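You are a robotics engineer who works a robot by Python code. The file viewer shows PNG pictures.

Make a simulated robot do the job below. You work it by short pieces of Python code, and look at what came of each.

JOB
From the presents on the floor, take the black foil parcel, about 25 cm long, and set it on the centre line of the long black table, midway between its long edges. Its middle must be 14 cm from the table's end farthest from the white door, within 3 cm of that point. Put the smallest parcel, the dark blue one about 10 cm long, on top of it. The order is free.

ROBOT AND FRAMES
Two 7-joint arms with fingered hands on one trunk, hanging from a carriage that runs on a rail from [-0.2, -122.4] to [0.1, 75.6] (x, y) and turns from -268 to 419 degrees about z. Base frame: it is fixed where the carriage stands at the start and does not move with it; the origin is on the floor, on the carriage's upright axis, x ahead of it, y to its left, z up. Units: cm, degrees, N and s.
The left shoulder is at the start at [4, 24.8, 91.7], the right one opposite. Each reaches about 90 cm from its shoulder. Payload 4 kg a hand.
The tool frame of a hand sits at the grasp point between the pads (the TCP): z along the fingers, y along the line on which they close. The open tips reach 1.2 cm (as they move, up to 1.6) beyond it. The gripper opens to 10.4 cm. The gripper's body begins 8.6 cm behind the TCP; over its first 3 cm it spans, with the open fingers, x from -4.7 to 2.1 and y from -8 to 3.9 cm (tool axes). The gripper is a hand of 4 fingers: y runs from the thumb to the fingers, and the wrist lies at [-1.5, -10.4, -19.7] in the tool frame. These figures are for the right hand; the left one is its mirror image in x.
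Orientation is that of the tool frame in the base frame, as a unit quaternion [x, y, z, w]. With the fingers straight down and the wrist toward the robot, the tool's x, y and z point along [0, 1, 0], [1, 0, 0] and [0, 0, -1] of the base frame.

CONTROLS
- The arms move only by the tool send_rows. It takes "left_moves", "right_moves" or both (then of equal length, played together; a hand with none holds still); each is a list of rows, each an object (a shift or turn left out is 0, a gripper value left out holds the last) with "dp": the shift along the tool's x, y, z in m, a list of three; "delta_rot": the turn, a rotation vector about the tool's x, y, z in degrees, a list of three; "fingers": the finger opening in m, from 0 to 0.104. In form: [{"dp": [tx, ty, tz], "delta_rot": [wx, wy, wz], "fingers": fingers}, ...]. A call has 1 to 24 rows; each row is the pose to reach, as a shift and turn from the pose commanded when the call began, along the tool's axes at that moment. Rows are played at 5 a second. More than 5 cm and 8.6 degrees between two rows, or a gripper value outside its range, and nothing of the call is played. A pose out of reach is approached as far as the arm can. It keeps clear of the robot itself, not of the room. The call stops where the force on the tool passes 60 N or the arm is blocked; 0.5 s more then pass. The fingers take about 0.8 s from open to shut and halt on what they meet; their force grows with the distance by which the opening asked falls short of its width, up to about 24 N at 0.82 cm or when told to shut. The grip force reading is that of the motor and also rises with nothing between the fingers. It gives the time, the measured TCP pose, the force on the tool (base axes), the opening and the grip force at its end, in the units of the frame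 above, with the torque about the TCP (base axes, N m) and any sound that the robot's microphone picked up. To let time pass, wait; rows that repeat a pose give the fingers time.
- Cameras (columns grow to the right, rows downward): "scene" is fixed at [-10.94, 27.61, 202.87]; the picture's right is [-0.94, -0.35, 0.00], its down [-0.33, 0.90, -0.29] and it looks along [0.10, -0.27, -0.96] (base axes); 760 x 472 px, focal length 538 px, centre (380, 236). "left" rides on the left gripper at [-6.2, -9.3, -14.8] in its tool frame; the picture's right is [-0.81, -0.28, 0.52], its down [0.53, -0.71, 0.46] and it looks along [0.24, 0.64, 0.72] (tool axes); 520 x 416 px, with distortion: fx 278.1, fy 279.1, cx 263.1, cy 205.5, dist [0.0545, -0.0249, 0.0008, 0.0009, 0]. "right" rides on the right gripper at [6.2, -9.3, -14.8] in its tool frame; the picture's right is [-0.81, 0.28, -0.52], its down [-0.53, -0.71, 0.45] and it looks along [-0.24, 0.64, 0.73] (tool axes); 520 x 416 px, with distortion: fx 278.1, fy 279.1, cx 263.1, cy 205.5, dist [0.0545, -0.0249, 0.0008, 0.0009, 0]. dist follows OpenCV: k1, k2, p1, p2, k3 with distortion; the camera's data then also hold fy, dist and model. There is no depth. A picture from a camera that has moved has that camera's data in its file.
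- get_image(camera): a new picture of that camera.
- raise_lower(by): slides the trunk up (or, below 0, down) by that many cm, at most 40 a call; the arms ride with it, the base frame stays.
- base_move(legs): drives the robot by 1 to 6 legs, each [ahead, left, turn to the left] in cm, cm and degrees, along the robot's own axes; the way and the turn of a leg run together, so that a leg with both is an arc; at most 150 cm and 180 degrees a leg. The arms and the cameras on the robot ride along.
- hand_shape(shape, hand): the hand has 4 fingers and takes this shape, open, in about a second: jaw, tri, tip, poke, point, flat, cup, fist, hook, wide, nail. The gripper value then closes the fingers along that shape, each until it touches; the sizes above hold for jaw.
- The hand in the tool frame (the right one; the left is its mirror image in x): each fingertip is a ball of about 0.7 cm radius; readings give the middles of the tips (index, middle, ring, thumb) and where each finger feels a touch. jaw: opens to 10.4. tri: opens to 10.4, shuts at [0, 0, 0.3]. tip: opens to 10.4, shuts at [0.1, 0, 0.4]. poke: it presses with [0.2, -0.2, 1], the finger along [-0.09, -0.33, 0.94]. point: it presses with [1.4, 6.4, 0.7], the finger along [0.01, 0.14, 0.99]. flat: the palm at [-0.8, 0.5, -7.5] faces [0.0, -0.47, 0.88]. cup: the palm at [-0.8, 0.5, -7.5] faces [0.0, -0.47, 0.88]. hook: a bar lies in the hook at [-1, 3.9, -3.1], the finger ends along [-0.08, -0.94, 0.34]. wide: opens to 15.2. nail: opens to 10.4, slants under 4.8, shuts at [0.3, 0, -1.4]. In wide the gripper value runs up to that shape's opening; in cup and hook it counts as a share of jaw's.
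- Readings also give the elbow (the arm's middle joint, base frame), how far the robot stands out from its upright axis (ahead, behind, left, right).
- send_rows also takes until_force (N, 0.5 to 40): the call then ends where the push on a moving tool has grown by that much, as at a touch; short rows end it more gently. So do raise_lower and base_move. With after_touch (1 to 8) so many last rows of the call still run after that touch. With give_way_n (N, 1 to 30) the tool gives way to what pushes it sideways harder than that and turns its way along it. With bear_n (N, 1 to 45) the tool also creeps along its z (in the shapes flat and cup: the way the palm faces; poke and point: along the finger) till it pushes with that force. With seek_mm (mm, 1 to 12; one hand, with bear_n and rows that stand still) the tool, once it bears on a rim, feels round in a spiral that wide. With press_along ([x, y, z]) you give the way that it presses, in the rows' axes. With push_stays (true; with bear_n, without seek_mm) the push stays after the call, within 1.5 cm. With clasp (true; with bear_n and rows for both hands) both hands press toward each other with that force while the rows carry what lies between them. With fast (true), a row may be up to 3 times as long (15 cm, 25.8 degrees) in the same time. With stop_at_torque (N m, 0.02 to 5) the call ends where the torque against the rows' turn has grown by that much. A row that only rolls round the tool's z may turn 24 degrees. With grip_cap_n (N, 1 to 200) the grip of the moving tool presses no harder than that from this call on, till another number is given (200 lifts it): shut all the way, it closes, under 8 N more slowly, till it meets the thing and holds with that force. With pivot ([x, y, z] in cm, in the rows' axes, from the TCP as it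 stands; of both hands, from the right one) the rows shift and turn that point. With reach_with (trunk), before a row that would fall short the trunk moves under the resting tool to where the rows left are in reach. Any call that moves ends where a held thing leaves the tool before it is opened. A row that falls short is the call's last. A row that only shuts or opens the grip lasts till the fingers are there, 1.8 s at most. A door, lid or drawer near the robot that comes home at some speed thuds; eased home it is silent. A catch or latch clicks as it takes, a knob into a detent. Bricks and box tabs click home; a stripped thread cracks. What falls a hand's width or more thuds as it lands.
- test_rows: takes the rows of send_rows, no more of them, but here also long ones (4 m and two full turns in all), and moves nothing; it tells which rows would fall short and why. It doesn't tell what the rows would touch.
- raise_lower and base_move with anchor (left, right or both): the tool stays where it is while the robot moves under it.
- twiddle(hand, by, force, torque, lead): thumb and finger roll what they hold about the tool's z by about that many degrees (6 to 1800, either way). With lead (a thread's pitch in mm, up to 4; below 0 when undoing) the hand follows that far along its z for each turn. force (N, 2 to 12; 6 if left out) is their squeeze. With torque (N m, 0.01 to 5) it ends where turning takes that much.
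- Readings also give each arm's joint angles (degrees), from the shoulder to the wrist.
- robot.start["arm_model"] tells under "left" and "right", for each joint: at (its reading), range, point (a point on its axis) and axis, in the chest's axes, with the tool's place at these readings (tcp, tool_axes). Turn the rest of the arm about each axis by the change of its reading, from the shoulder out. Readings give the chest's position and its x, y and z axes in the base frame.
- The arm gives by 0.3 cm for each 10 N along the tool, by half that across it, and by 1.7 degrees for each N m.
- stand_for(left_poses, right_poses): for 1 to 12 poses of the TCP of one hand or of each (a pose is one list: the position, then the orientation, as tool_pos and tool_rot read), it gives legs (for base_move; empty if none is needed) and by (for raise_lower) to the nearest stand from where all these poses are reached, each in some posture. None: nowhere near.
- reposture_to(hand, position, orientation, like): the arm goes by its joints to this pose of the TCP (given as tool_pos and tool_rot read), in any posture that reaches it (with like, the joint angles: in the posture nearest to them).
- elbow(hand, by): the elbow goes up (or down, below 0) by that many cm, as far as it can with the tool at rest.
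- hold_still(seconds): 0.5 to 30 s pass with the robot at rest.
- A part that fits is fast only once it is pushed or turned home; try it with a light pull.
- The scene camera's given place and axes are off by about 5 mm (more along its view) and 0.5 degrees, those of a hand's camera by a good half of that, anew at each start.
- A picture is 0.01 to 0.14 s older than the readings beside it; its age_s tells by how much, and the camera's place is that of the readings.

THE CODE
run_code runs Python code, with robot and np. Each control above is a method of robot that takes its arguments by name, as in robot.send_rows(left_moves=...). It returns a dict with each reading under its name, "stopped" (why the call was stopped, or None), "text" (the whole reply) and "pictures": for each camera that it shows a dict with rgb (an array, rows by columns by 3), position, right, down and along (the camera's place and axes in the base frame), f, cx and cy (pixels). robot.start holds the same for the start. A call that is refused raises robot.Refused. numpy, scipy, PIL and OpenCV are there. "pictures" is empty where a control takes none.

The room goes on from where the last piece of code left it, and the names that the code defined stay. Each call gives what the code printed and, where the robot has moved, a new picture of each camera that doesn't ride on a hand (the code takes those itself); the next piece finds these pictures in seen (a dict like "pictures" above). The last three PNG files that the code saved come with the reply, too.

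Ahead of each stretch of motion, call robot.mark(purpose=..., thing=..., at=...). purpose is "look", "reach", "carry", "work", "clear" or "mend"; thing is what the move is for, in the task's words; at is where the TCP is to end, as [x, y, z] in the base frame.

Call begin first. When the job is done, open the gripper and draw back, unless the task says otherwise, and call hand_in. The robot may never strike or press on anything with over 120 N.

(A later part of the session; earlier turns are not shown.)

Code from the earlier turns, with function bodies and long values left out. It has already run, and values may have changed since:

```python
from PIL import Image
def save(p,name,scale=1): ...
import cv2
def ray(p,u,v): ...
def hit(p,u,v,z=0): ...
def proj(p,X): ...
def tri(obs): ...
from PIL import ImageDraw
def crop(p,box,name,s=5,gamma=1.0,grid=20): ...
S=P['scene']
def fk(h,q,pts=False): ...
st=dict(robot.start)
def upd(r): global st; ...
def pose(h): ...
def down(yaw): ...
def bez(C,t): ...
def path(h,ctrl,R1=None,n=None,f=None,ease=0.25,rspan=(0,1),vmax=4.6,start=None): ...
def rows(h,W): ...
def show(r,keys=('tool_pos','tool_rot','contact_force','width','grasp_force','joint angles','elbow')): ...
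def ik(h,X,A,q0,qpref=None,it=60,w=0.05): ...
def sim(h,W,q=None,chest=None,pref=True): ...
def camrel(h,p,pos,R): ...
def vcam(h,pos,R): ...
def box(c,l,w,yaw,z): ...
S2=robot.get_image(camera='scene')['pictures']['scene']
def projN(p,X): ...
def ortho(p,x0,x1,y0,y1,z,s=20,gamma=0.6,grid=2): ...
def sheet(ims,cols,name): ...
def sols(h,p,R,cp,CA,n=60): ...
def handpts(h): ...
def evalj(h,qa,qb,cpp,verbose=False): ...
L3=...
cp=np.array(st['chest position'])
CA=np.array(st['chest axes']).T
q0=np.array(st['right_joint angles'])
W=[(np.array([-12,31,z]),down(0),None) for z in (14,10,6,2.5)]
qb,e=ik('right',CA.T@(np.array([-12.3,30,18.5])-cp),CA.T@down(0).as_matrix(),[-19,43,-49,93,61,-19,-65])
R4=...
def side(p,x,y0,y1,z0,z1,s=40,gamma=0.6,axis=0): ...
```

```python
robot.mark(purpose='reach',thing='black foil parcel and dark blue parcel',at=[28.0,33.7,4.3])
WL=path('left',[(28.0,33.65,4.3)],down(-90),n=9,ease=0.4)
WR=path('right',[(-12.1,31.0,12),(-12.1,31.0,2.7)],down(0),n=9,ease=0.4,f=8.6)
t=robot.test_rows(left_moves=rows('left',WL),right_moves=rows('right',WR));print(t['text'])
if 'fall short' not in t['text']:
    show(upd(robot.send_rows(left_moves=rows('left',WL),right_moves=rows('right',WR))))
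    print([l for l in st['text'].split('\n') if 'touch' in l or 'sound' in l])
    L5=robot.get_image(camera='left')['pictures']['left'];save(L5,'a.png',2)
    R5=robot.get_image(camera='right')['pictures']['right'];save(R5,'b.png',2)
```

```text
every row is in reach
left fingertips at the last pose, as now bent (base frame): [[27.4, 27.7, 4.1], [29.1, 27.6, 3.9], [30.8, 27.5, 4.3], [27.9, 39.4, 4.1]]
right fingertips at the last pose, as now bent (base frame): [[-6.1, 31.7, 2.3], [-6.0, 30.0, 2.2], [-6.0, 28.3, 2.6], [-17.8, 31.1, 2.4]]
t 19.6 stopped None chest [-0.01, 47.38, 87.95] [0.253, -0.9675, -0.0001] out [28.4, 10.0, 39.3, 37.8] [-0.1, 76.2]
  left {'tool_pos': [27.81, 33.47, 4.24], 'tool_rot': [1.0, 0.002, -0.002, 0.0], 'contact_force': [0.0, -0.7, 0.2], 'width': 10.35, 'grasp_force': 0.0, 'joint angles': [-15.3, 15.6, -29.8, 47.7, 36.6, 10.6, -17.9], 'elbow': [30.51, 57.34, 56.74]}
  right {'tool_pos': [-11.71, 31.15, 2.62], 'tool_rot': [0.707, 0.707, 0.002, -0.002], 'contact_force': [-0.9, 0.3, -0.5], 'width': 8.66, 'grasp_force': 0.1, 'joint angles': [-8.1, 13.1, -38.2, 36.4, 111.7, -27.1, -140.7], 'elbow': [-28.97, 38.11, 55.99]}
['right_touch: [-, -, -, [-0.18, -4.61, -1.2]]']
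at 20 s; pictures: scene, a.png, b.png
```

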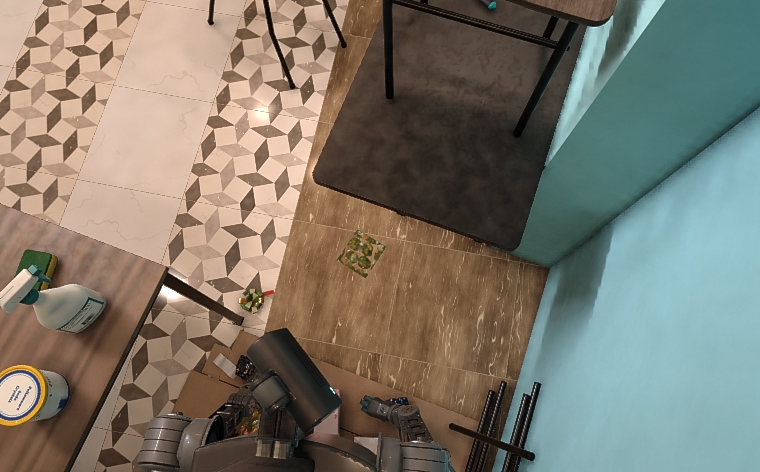

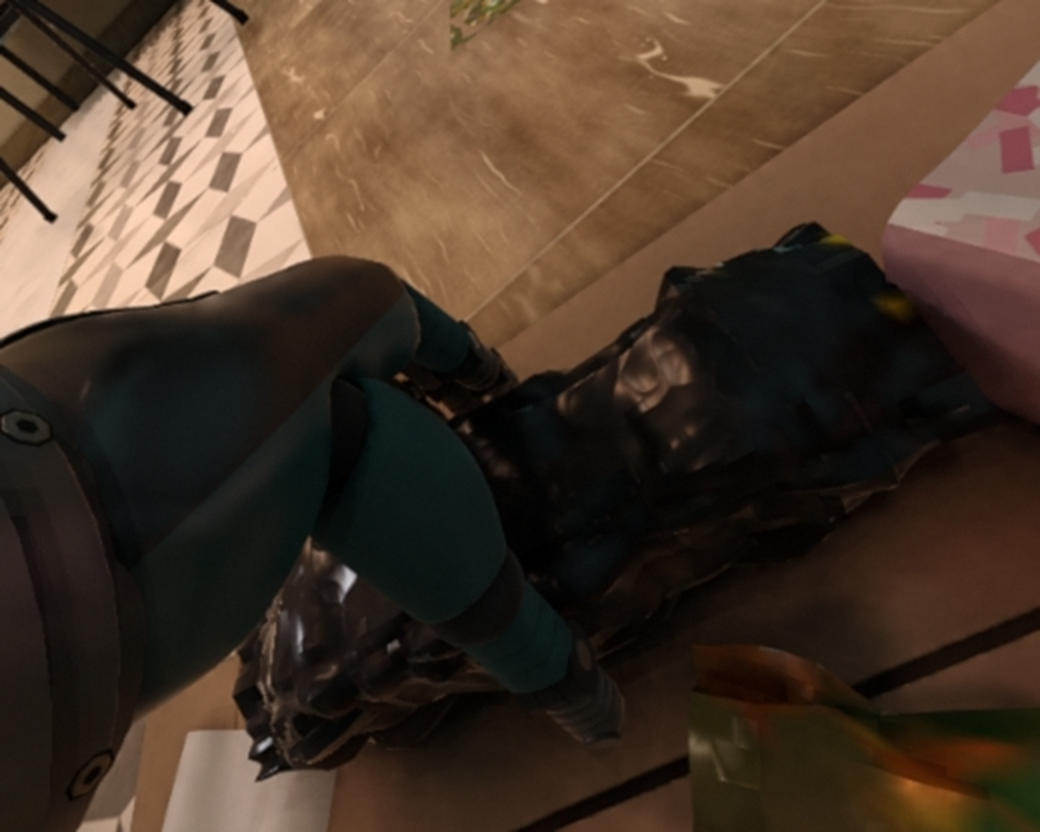

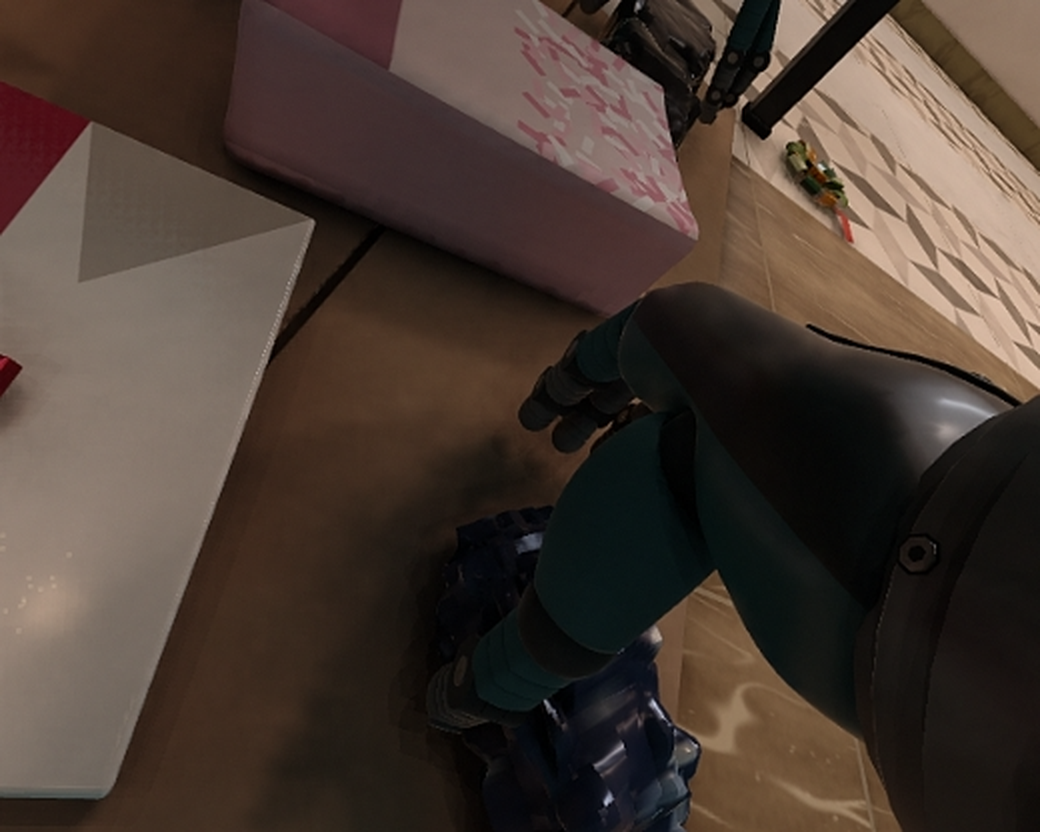

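```python
print(st['text'])
S5=robot.get_image(camera='scene')['pictures']['scene']
R5=robot.get_image(camera='right')['pictures']['right']
crop(S5,(340,370,440,450),'a.png',10,0.6)
crop(R5,(190,180,400,416),'b.png',5,0.5)
sheet([ortho(R5,-24,0,20,42,z,s=25,gamma=0.5) for z in (2,4)]+[ortho(S5,-24,0,20,42,3,s=25),ortho(R4,-24,0,20,42,3,s=25)],2,'c.png')
```

```text
t: 19.6
left_tool_pos: [27.81, 33.47, 4.24]
left_tool_rot: [1.0, 0.002, -0.002, 0.0]
left_contact_force: [0.0, -0.7, 0.2]
left_moment: [-0.01, 0.0, -0.03]
left_width: 10.35
left_grasp_force: 0.0
left_shape: jaw
left_fingertips: [[-0.66, 5.79, 0.26], [1.06, 5.91, 0.36], [2.81, 6.01, 0.05], [0.01, -5.91, 0.19]]
left_joint angles: [-15.3, 15.6, -29.8, 47.7, 36.6, 10.6, -17.9]
left_elbow: [30.51, 57.34, 56.74]
right_tool_pos: [-11.71, 31.15, 2.62]
right_tool_rot: [0.707, 0.707, 0.002, -0.002]
right_contact_force: [-0.9, 0.3, -0.5]
right_moment: [0.04, 0.0, 0.0]
right_width: 8.66
right_grasp_force: 0.1
right_shape: jaw
right_fingertips: [[0.56, 4.97, 0.43], [-1.07, 5.04, 0.37], [-2.67, 5.03, -0.02], [0.0, -5.28, 0.29]]
right_touch: [-, -, -, [-0.18, -4.61, -1.2]]
right_joint angles: [-8.1, 13.1, -38.2, 36.4, 111.7, -27.1, -140.7]
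right_elbow: [-28.97, 38.11, 55.99]
left joints allow a turn about the tool's z of: [100.0, -40.0]
right joints allow a turn about the tool's z of: [60.0, -60.0]
trunk travel left (down, up): [-0.1, 76.2]
robot x, y, heading: [-0.06, 47.5, -75.2]
stands out: [28.4, 10.0, 39.3, 37.8]
chest position: [-0.01, 47.38, 87.95]
chest axes: [[0.253, -0.9675, -0.0001], [0.9675, 0.253, -0.0002], [0.0002, 0.0, 1.0]]
at 20 s; pictures: a.png, b.png, c.png
```

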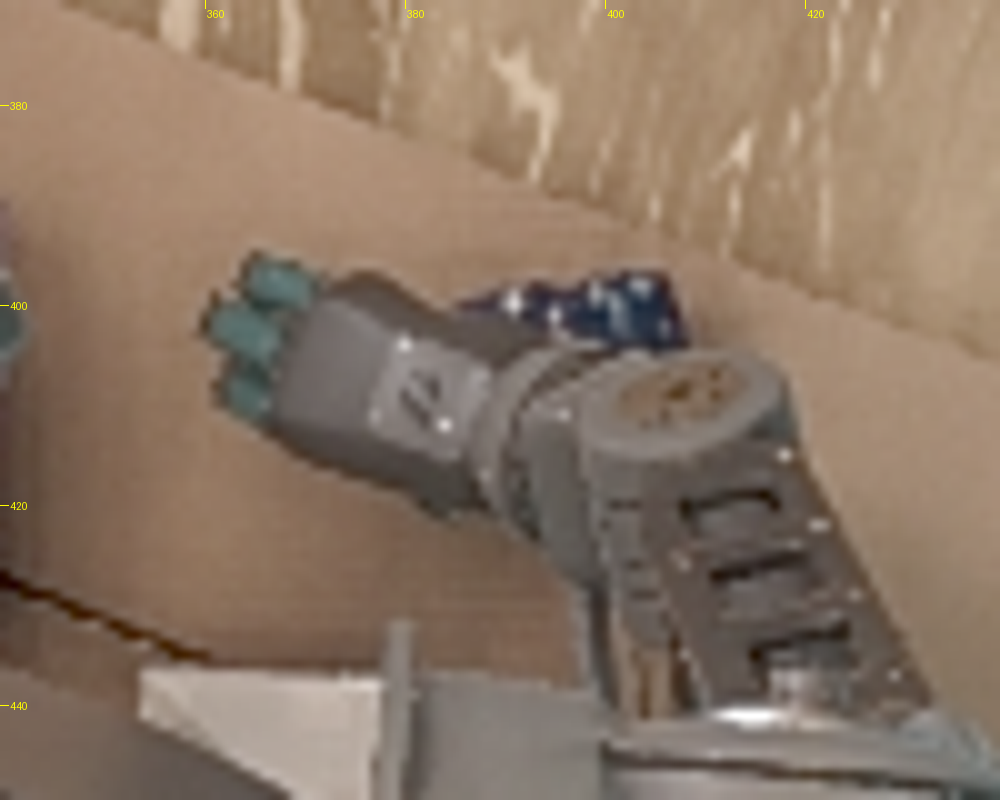

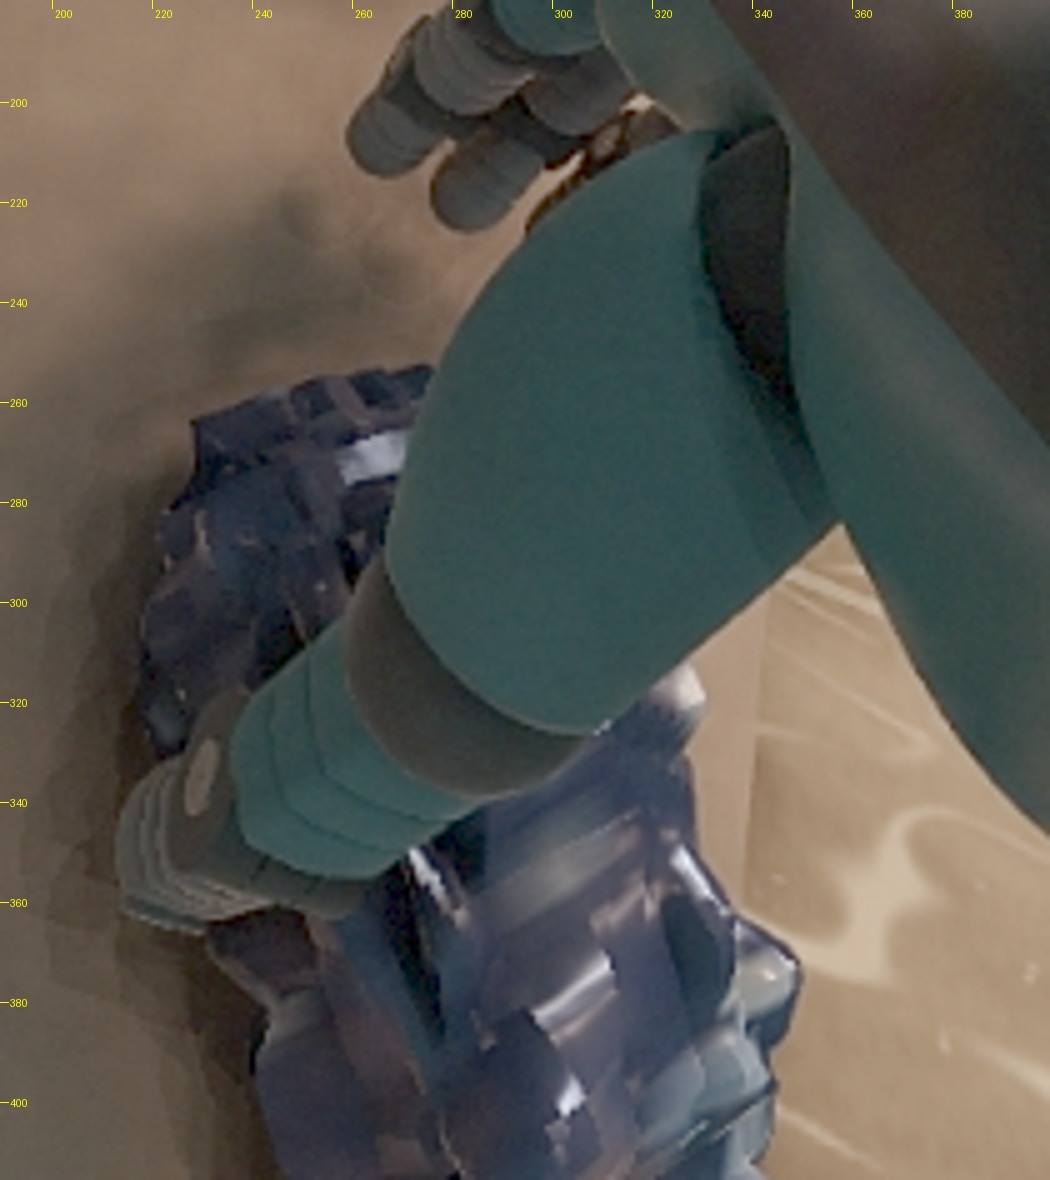

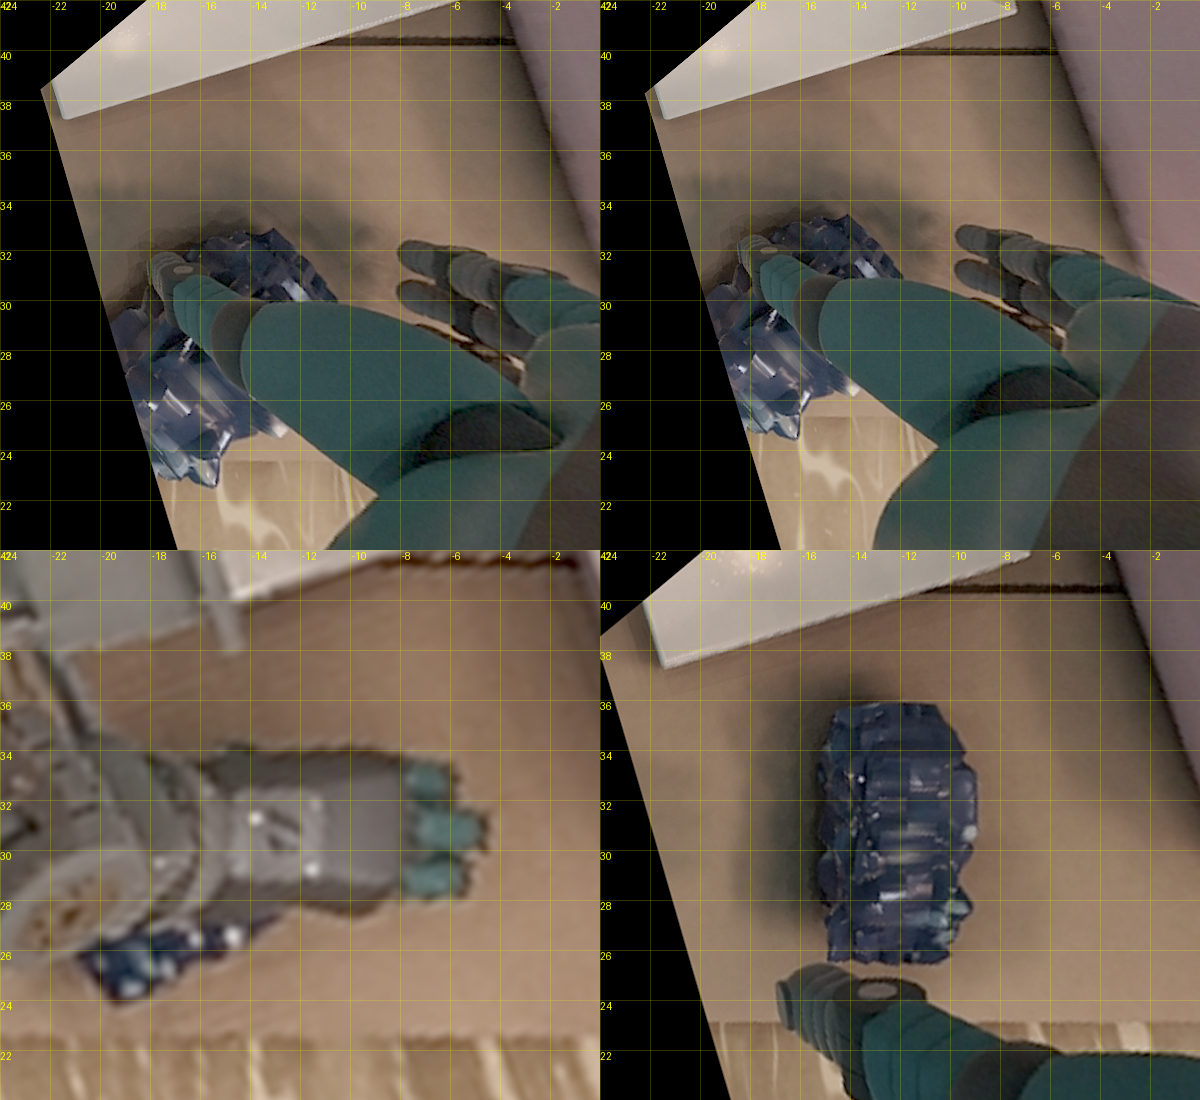

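```python
robot.mark(purpose='reach',thing='black foil parcel',at=[27.8,33.5,4.3])
r=upd(robot.send_rows(left_moves=[dict(fingers=0.0)],grip_cap_n=18));show(r)
print([l for l in st['text'].split('\n') if 'touch' in l or 'sound' in l or 'fingertips' in l])
L6=robot.get_image(camera='left')['pictures']['left'];save(L6,'a.png',2)
sheet([ortho(p,11,46,25,43,z) for p in (L3,L5,L6) for z in (4.7,7)],2,'c.png')
```

```text
t 21.5 stopped None chest [0.01, 47.38, 87.94] [0.253, -0.9675, 0.0] out [28.0, 10.0, 39.4, 37.8] [-0.1, 76.2]
  left {'tool_pos': [27.83, 33.5, 4.23], 'tool_rot': [1.0, 0.002, -0.002, -0.001], 'contact_force': [0.3, -0.5, -0.1], 'width': 7.66, 'grasp_force': 18.3, 'joint angles': [-15.3, 15.6, -29.8, 47.8, 36.6, 10.5, -17.9], 'elbow': [30.51, 57.34, 56.74]}
  right {'tool_pos': [-11.72, 31.11, 2.62], 'tool_rot': [0.707, 0.707, 0.002, -0.002], 'contact_force': [-0.4, 0.5, 0.1], 'width': 8.46, 'grasp_force': 0.0, 'joint angles': [-8.1, 13.2, -38.2, 36.4, 111.7, -27.1, -140.6], 'elbow': [-28.62, 38.02, 55.78]}
['left_fingertips: [[-0.61, 4.56, 0.4], [1.18, 4.52, 0.36], [2.81, 4.46, -0.02], [-0.03, -4.6, 0.27]]', 'left_touch: [[-0.55, 4.0, 0.39], [1.16, 3.99, 0.3], [2.77, 4.06, 0.09], [0.0, -4.11, 0.04]]', 'right_fingertips: [[0.56, 4.97, 0.43], [-1.07, 5.04, 0.37], [-2.67, 5.03, -0.02], [0.06, -5.22, 0.28]]']
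at 22 s; pictures: scene, a.png, c.png
```

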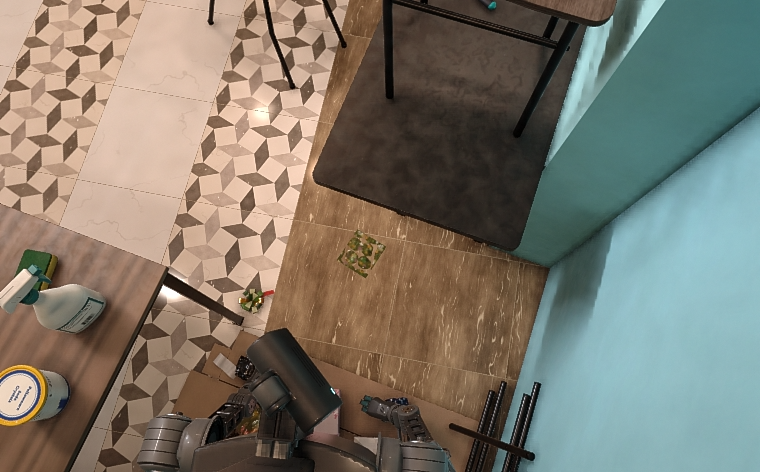

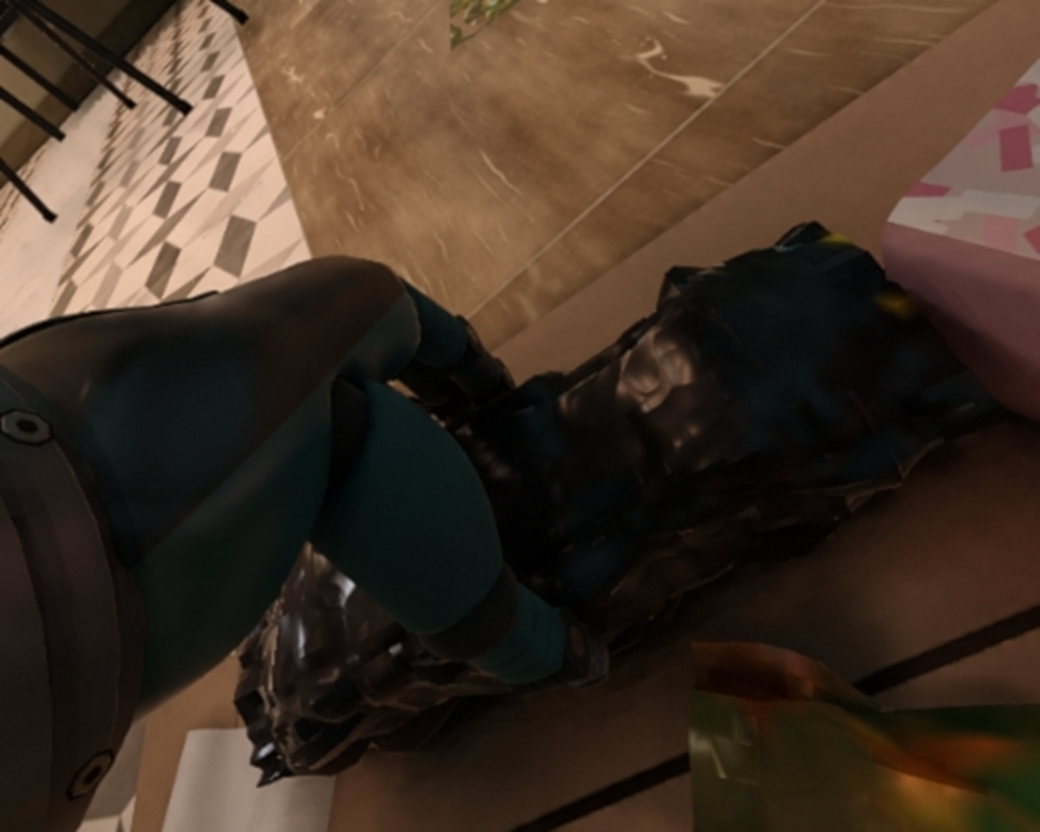

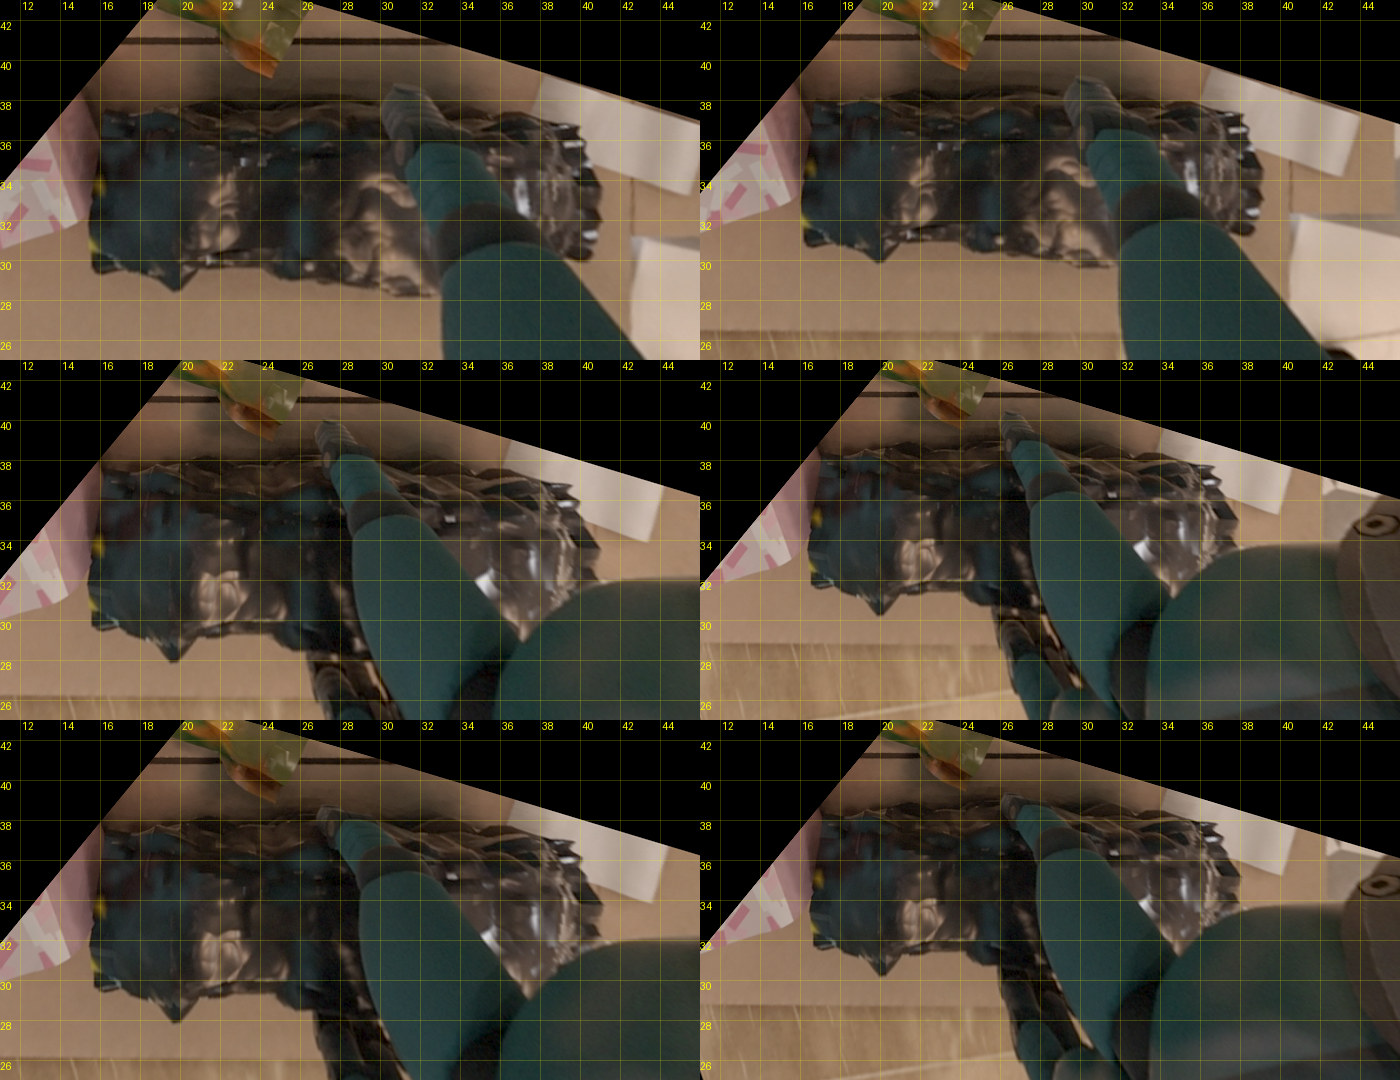

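```python
S6=robot.get_image(camera='scene')['pictures']['scene']
r=robot.get_image(camera='right');R6=r['pictures']['right'];print(r['text'][:200])
save(R6,'a.png',2)
sheet([ortho(R6,-24,0,20,42,z,s=25,gamma=0.5) for z in (2,4)]+[ortho(S6,-24,0,20,42,3,s=25),ortho(R4,-24,0,20,42,3,s=25)],2,'c.png')
```

```text
taken
at 22 s; pictures: a.png, c.png
```

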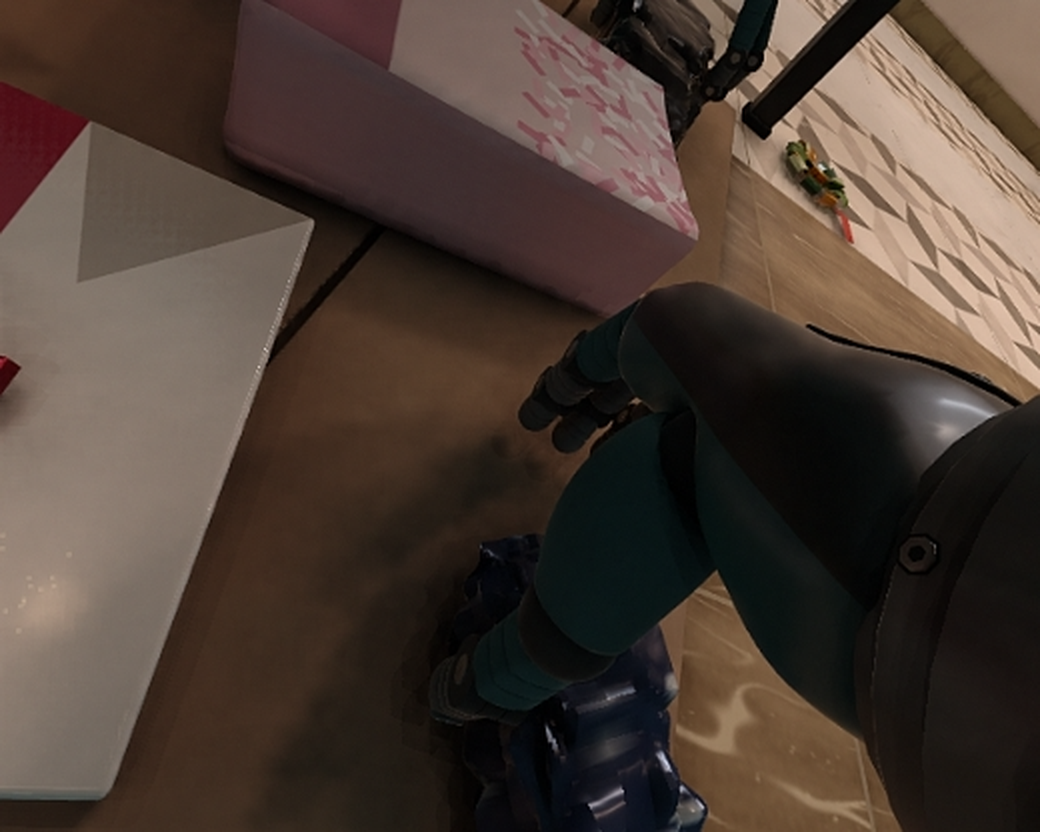

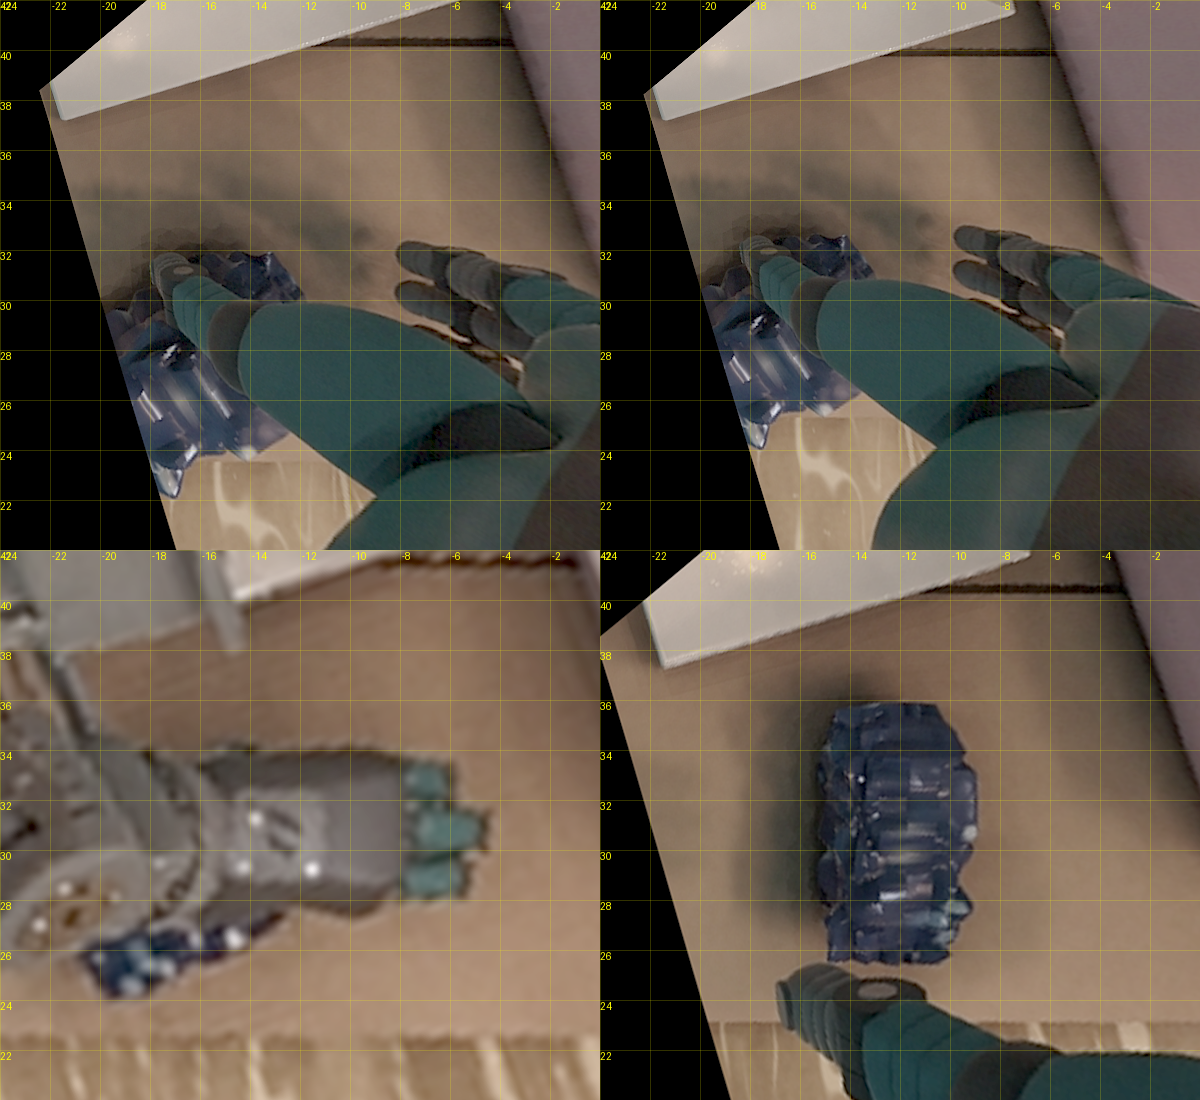

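```python
WR=path('right',[(-11.9,32.2,9),(-12.5,31,13),(-16.8,28.3,12.5)],down(-58),n=18,ease=0.25,rspan=(0.33,1),f=9.4)
sim('right',WR,pref=False)
t=robot.test_rows(right_moves=rows('right',WR));print(t['text'])
if 'fall short' not in t['text']:
    robot.mark(purpose='mend',thing='dark blue parcel',at=[-16.6,28.0,2.8])
    show(upd(robot.send_rows(right_moves=rows('right',WR))))
    print([l for l in st['text'].split('\n') if 'touch' in l or 'sound' in l])
    R7=robot.get_image(camera='right')['pictures']['right'];save(R7,'a.png',2)
    S7=robot.get_image(camera='scene')['pictures']['scene']
    sheet([ortho(R7,-28,-4,18,40,z,s=25,gamma=0.5) for z in (2,4)]+[ortho(S7,-28,-4,18,40,3,s=25),ortho(R6,-28,-4,18,40,3,s=25)],2,'c.png')
```

```text
[-11.72  31.13   2.73] [  -9.   14.  -39.   38.  111.  -27. -139.] 0.0 elbow [-29.23  38.05  55.96]
[-11.73  31.18   3.06] [  -9.   15.  -40.   40.  111.  -26. -137.] 0.0 elbow [-29.88  38.3   56.1 ]
[-11.75  31.26   3.61] [ -10.   17.  -41.   44.  109.  -25. -134.] 0.0 elbow [-30.89  38.61  56.35]
[-11.79  31.36   4.39] [ -11.   19.  -43.   48.  108.  -23. -130.] 0.0 elbow [-32.19  38.88  56.72]
[-11.84  31.45   5.36] [ -12.   22.  -46.   53.  106.  -21. -125.] 0.0 elbow [-33.69  39.    57.2 ]
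[-11.92  31.5    6.36] [ -13.   24.  -48.   57.  105.  -19. -120.] 0.0 elbow [-35.12  38.92  57.73]
[-12.04  31.5    7.36] [ -14.   27.  -50.   62.  103.  -17. -116.] 0.0 elbow [-36.43  39.06  58.3 ]
[-12.2   31.45   8.35] [ -16.   28.  -49.   66.  104.  -12. -112.] 0.0 elbow [-37.57  40.04  58.92]
[-12.43  31.32   9.32] [ -19.   30.  -48.   69.  106.   -8. -108.] 0.0 elbow [-38.56  40.9   59.54]
[-12.76  31.09  10.25] [ -21.   31.  -47.   73.  107.   -3. -105.] 0.0 elbow [-39.41  41.67  60.14]
[-13.21  30.77  11.08] [ -23.   32.  -46.   76.  109.    1. -103.] 0.0 elbow [-40.03  42.59  60.67]
[-13.81  30.33  11.76] [ -26.   31.  -43.   78.  110.    4. -101.] 0.0 elbow [-40.27  43.87  61.11]
[-14.53  29.81  12.23] [-29.  30. -38.  79. 110.   6. -99.] 0.0 elbow [-40.11  45.39  61.43]
[-15.31  29.27  12.47] [-32.  28. -34.  80. 109.   8. -97.] 0.0 elbow [-39.61  46.91  61.62]
[-15.95  28.84  12.54] [-34.  26. -31.  80. 108.   9. -94.] 0.0 elbow [-39.02  48.04  61.69]
[-16.42  28.54  12.53] [-35.  25. -29.  80. 107.  10. -93.] 0.0 elbow [-38.53  48.75  61.71]
[-16.71  28.36  12.51] [-35.  24. -28.  80. 106.  10. -91.] 0.0 elbow [-38.23  49.13  61.7 ]
[-16.8  28.3  12.5] [-36.  23. -27.  80. 106.  10. -91.] 0.0 elbow [-38.13  49.25  61.7 ]
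every row is in reach
right fingertips at the last pose, as now bent (base frame): [[-13.8, 24.4, 12.1], [-15.2, 23.5, 12.1], [-16.6, 22.6, 12.5], [-19.7, 32.7, 12.2]]
t 25.5 stopped None chest [0.11, 47.43, 87.89] [0.253, -0.9675, -0.0001] out [28.0, 21.0, 39.4, 42.0] [-0.1, 76.2]
  left {'tool_pos': [27.94, 33.71, 4.28], 'tool_rot': [1.0, 0.002, -0.002, 0.0], 'contact_force': [0.0, -0.2, 0.0], 'width': 7.51, 'grasp_force': 18.2, 'joint angles': [-15.5, 15.6, -29.5, 48.0, 36.6, 10.4, -18.1], 'elbow': [30.57, 57.51, 56.7]}
  right {'tool_pos': [-17.07, 28.23, 12.44], 'tool_rot': [0.962, 0.274, 0.002, 0.0], 'contact_force': [-0.2, -0.3, -0.6], 'width': 9.51, 'grasp_force': 0.1, 'joint angles': [-37.7, 19.6, -21.4, 80.2, 108.9, 6.0, -98.9], 'elbow': [-36.67, 50.88, 61.82]}
['left_touch: [[-0.67, 4.02, 0.38], [1.18, 4.05, 0.35], [2.63, 4.01, 0.01], [0.01, -4.02, 0.06]]']
at 26 s; pictures: scene, a.png, c.png
```

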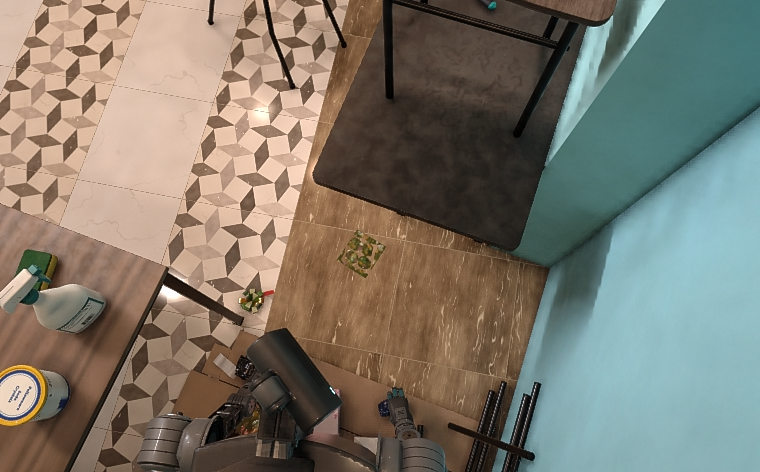

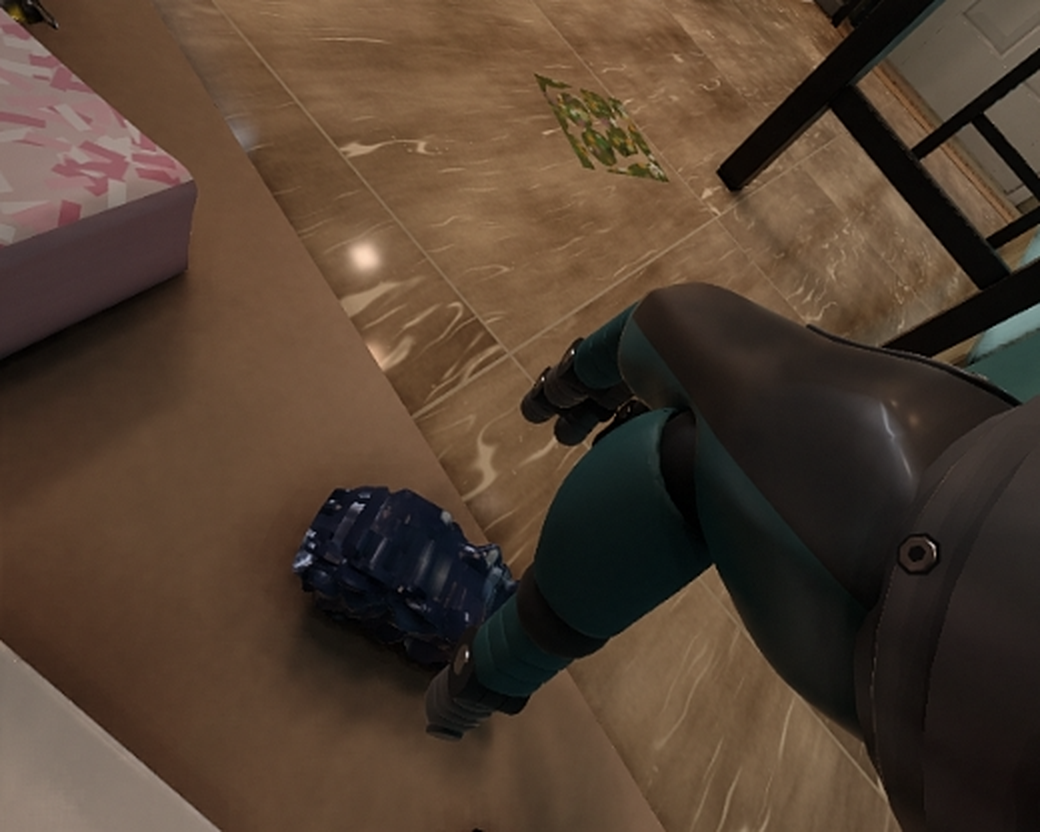

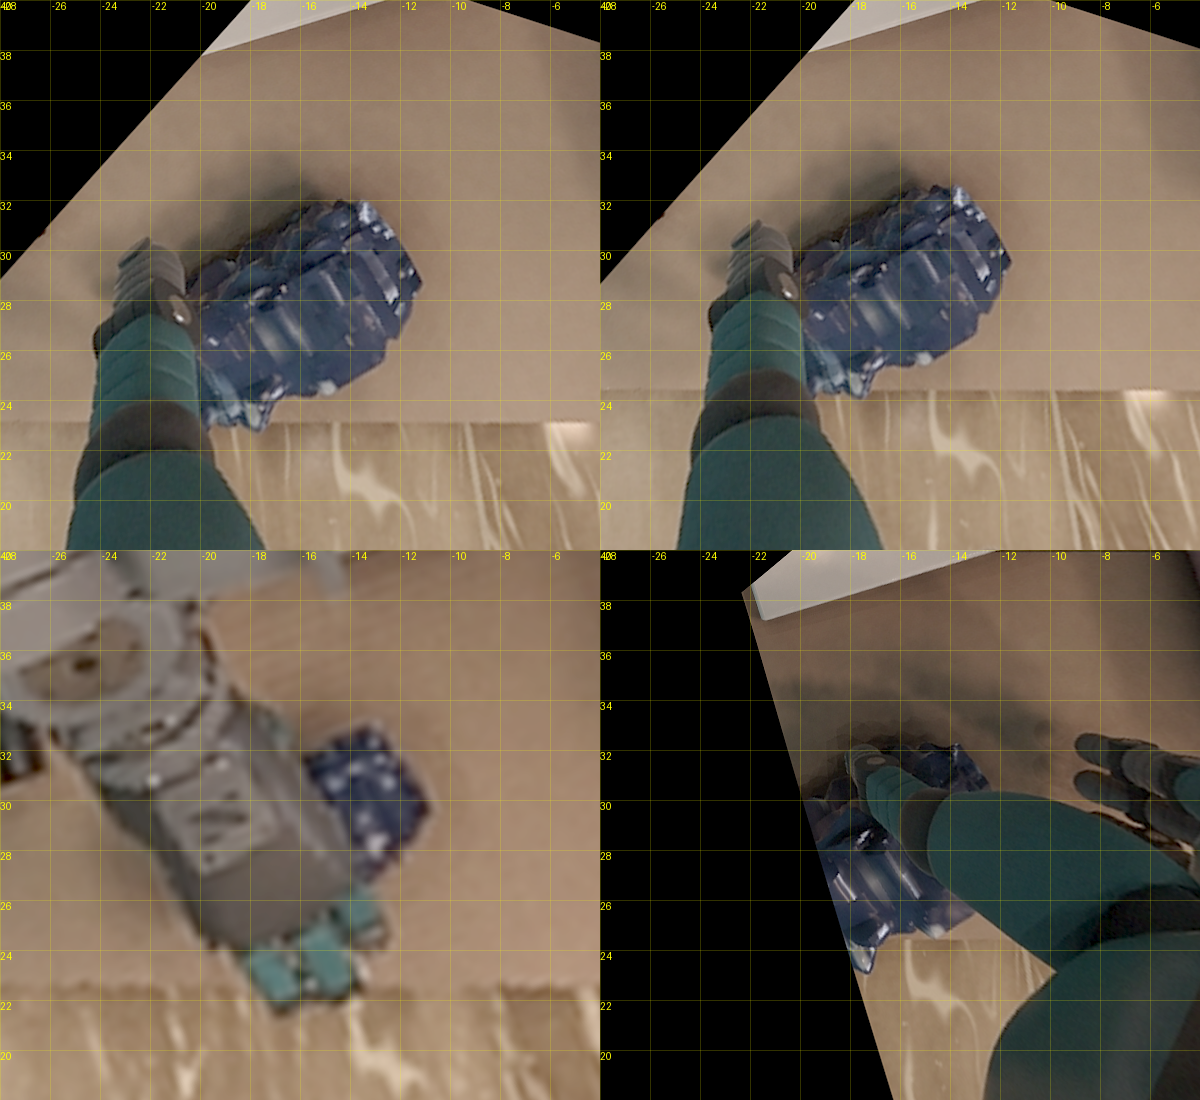

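```python
WR=path('right',[(-16.7,28.1,9),(-16.6,28.1,2.8)],down(-60),n=20,ease=0.2)
sim('right',WR,pref=False)
t=robot.test_rows(right_moves=rows('right',WR));print(t['text'])
```

```text
[-17.06  28.23  12.37] [-38.  19. -21.  80. 108.   5. -99.] 0.0 elbow [-36.38  51.07  61.61]
[-17.04  28.22  12.14] [-38.  18. -19.  79. 107.   4. -98.] 0.0 elbow [-35.88  51.28  61.47]
[-17.    28.21  11.76] [-38.  16. -17.  78. 104.   3. -98.] 0.0 elbow [-34.91  51.7   61.23]
[-16.96  28.19  11.24] [ -38.   12.  -13.   76.  101.   -1. -100.] 0.0 elbow [-33.18  52.41  60.91]
[-16.91  28.18  10.64] [ -38.    8.   -8.   75.  100.   -4. -104.] 0.0 elbow [-31.18  52.97  60.54]
[-16.87  28.16  10.04] [ -37.    5.   -5.   73.  101.   -7. -108.] 0.0 elbow [-29.65  53.09  60.2 ]
[-16.83  28.15   9.43] [ -36.    3.   -2.   71.  102.   -9. -112.] 0.0 elbow [-28.43  52.98  59.87]
[-16.79  28.14   8.83] [ -35.    1.    0.   69.  103.  -11. -116.] 0.0 elbow [-27.39  52.73  59.54]
[-16.76  28.13   8.23] [ -34.   -1.    3.   66.  104.  -12. -119.] 0.0 elbow [-26.48  52.38  59.22]
[-16.74  28.12   7.63] [ -33.   -2.    5.   64.  105.  -14. -122.] 0.0 elbow [-25.67  51.94  58.91]
[-16.71  28.12   7.02] [ -31.   -3.    7.   62.  106.  -15. -125.] 0.0 elbow [-24.94  51.43  58.6 ]
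[-16.69  28.11   6.42] [ -30.   -5.    9.   60.  107.  -16. -128.] 0.0 elbow [-24.28  50.86  58.29]
[-16.67  28.11   5.82] [ -28.   -5.   11.   57.  108.  -18. -131.] 0.0 elbow [-23.7   50.22  57.98]
[-16.65  28.11   5.21] [ -27.   -6.   13.   54.  109.  -19. -134.] 0.0 elbow [-23.18  49.52  57.68]
[-16.64  28.1    4.61] [ -25.   -7.   15.   52.  110.  -20. -137.] 0.0 elbow [-22.72  48.75  57.38]
[-16.62  28.1    4.01] [ -23.   -7.   17.   49.  111.  -21. -140.] 0.0 elbow [-22.33  47.9   57.08]
[-16.61  28.1    3.48] [ -22.   -8.   19.   46.  112.  -22. -143.] 0.0 elbow [-22.04  47.09  56.82]
[-16.61  28.1    3.1 ] [ -21.   -8.   20.   44.  113.  -23. -145.] 0.0 elbow [-21.87  46.46  56.63]
[-16.6   28.1    2.88] [ -20.   -8.   21.   42.  113.  -24. -147.] 0.0 elbow [-21.79  46.07  56.52]
[-16.6  28.1   2.8] [ -19.   -8.   21.   42.  113.  -24. -147.] 0.0 elbow [-21.76  45.93  56.48]
every row is in reach
right fingertips at the last pose, as now bent (base frame): [[-13.3, 23.8, 2.5], [-14.7, 22.9, 2.5], [-16.2, 22.1, 2.9], [-19.3, 32.9, 2.5]]
at 26 s; pictures: scene
```

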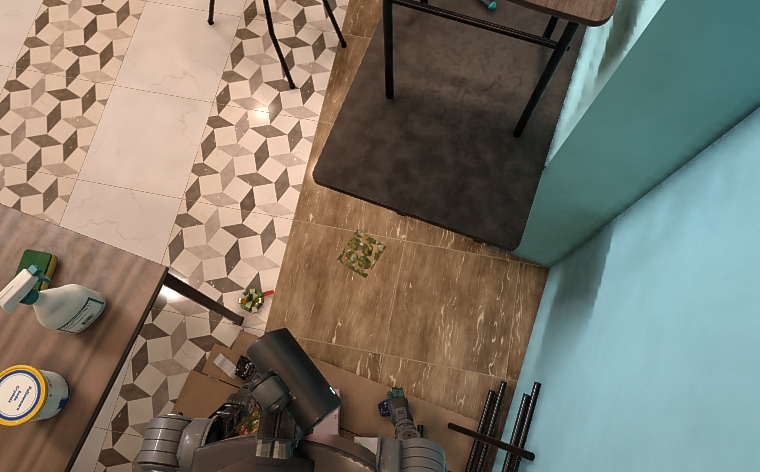

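```python
robot.mark(purpose='reach',thing='dark blue parcel',at=[-16.6,28.1,2.8])
show(upd(robot.send_rows(right_moves=rows('right',WR))))
print([l for l in st['text'].split('\n') if 'touch' in l or 'sound' in l])
R8=robot.get_image(camera='right')['pictures']['right'];save(R8,'a.png',2)
sheet([ortho(p,-28,-4,18,40,z,s=25,gamma=0.5) for p in (R8,R7) for z in (2.5,4.5)],2,'c.png')
```

```text
t 30.1 stopped None chest [0.07, 47.41, 87.92] [0.253, -0.9675, -0.0001] out [28.0, 11.7, 39.3, 30.9] [-0.1, 76.2]
  left {'tool_pos': [27.89, 33.69, 4.27], 'tool_rot': [1.0, 0.002, -0.002, -0.001], 'contact_force': [0.1, 0.2, 0.8], 'width': 7.51, 'grasp_force': 17.7, 'joint angles': [-15.4, 15.6, -29.6, 47.8, 36.6, 10.4, -18.0], 'elbow': [30.56, 57.3, 56.88]}
  right {'tool_pos': [-16.57, 28.23, 2.86], 'tool_rot': [0.966, 0.258, -0.002, 0.002], 'contact_force': [0.2, -1.0, 0.8], 'width': 9.51, 'grasp_force': 0.1, 'joint angles': [-20.7, -3.4, 9.1, 41.7, 132.3, -20.1, -154.7], 'elbow': [-23.7, 45.84, 56.64]}
['left_touch: [[-0.63, 4.06, 0.41], [1.02, 3.96, 0.29], [2.72, 3.98, -0.08], [0.01, -4.1, 0.14]]']
at 30 s; pictures: scene, a.png, c.png
```

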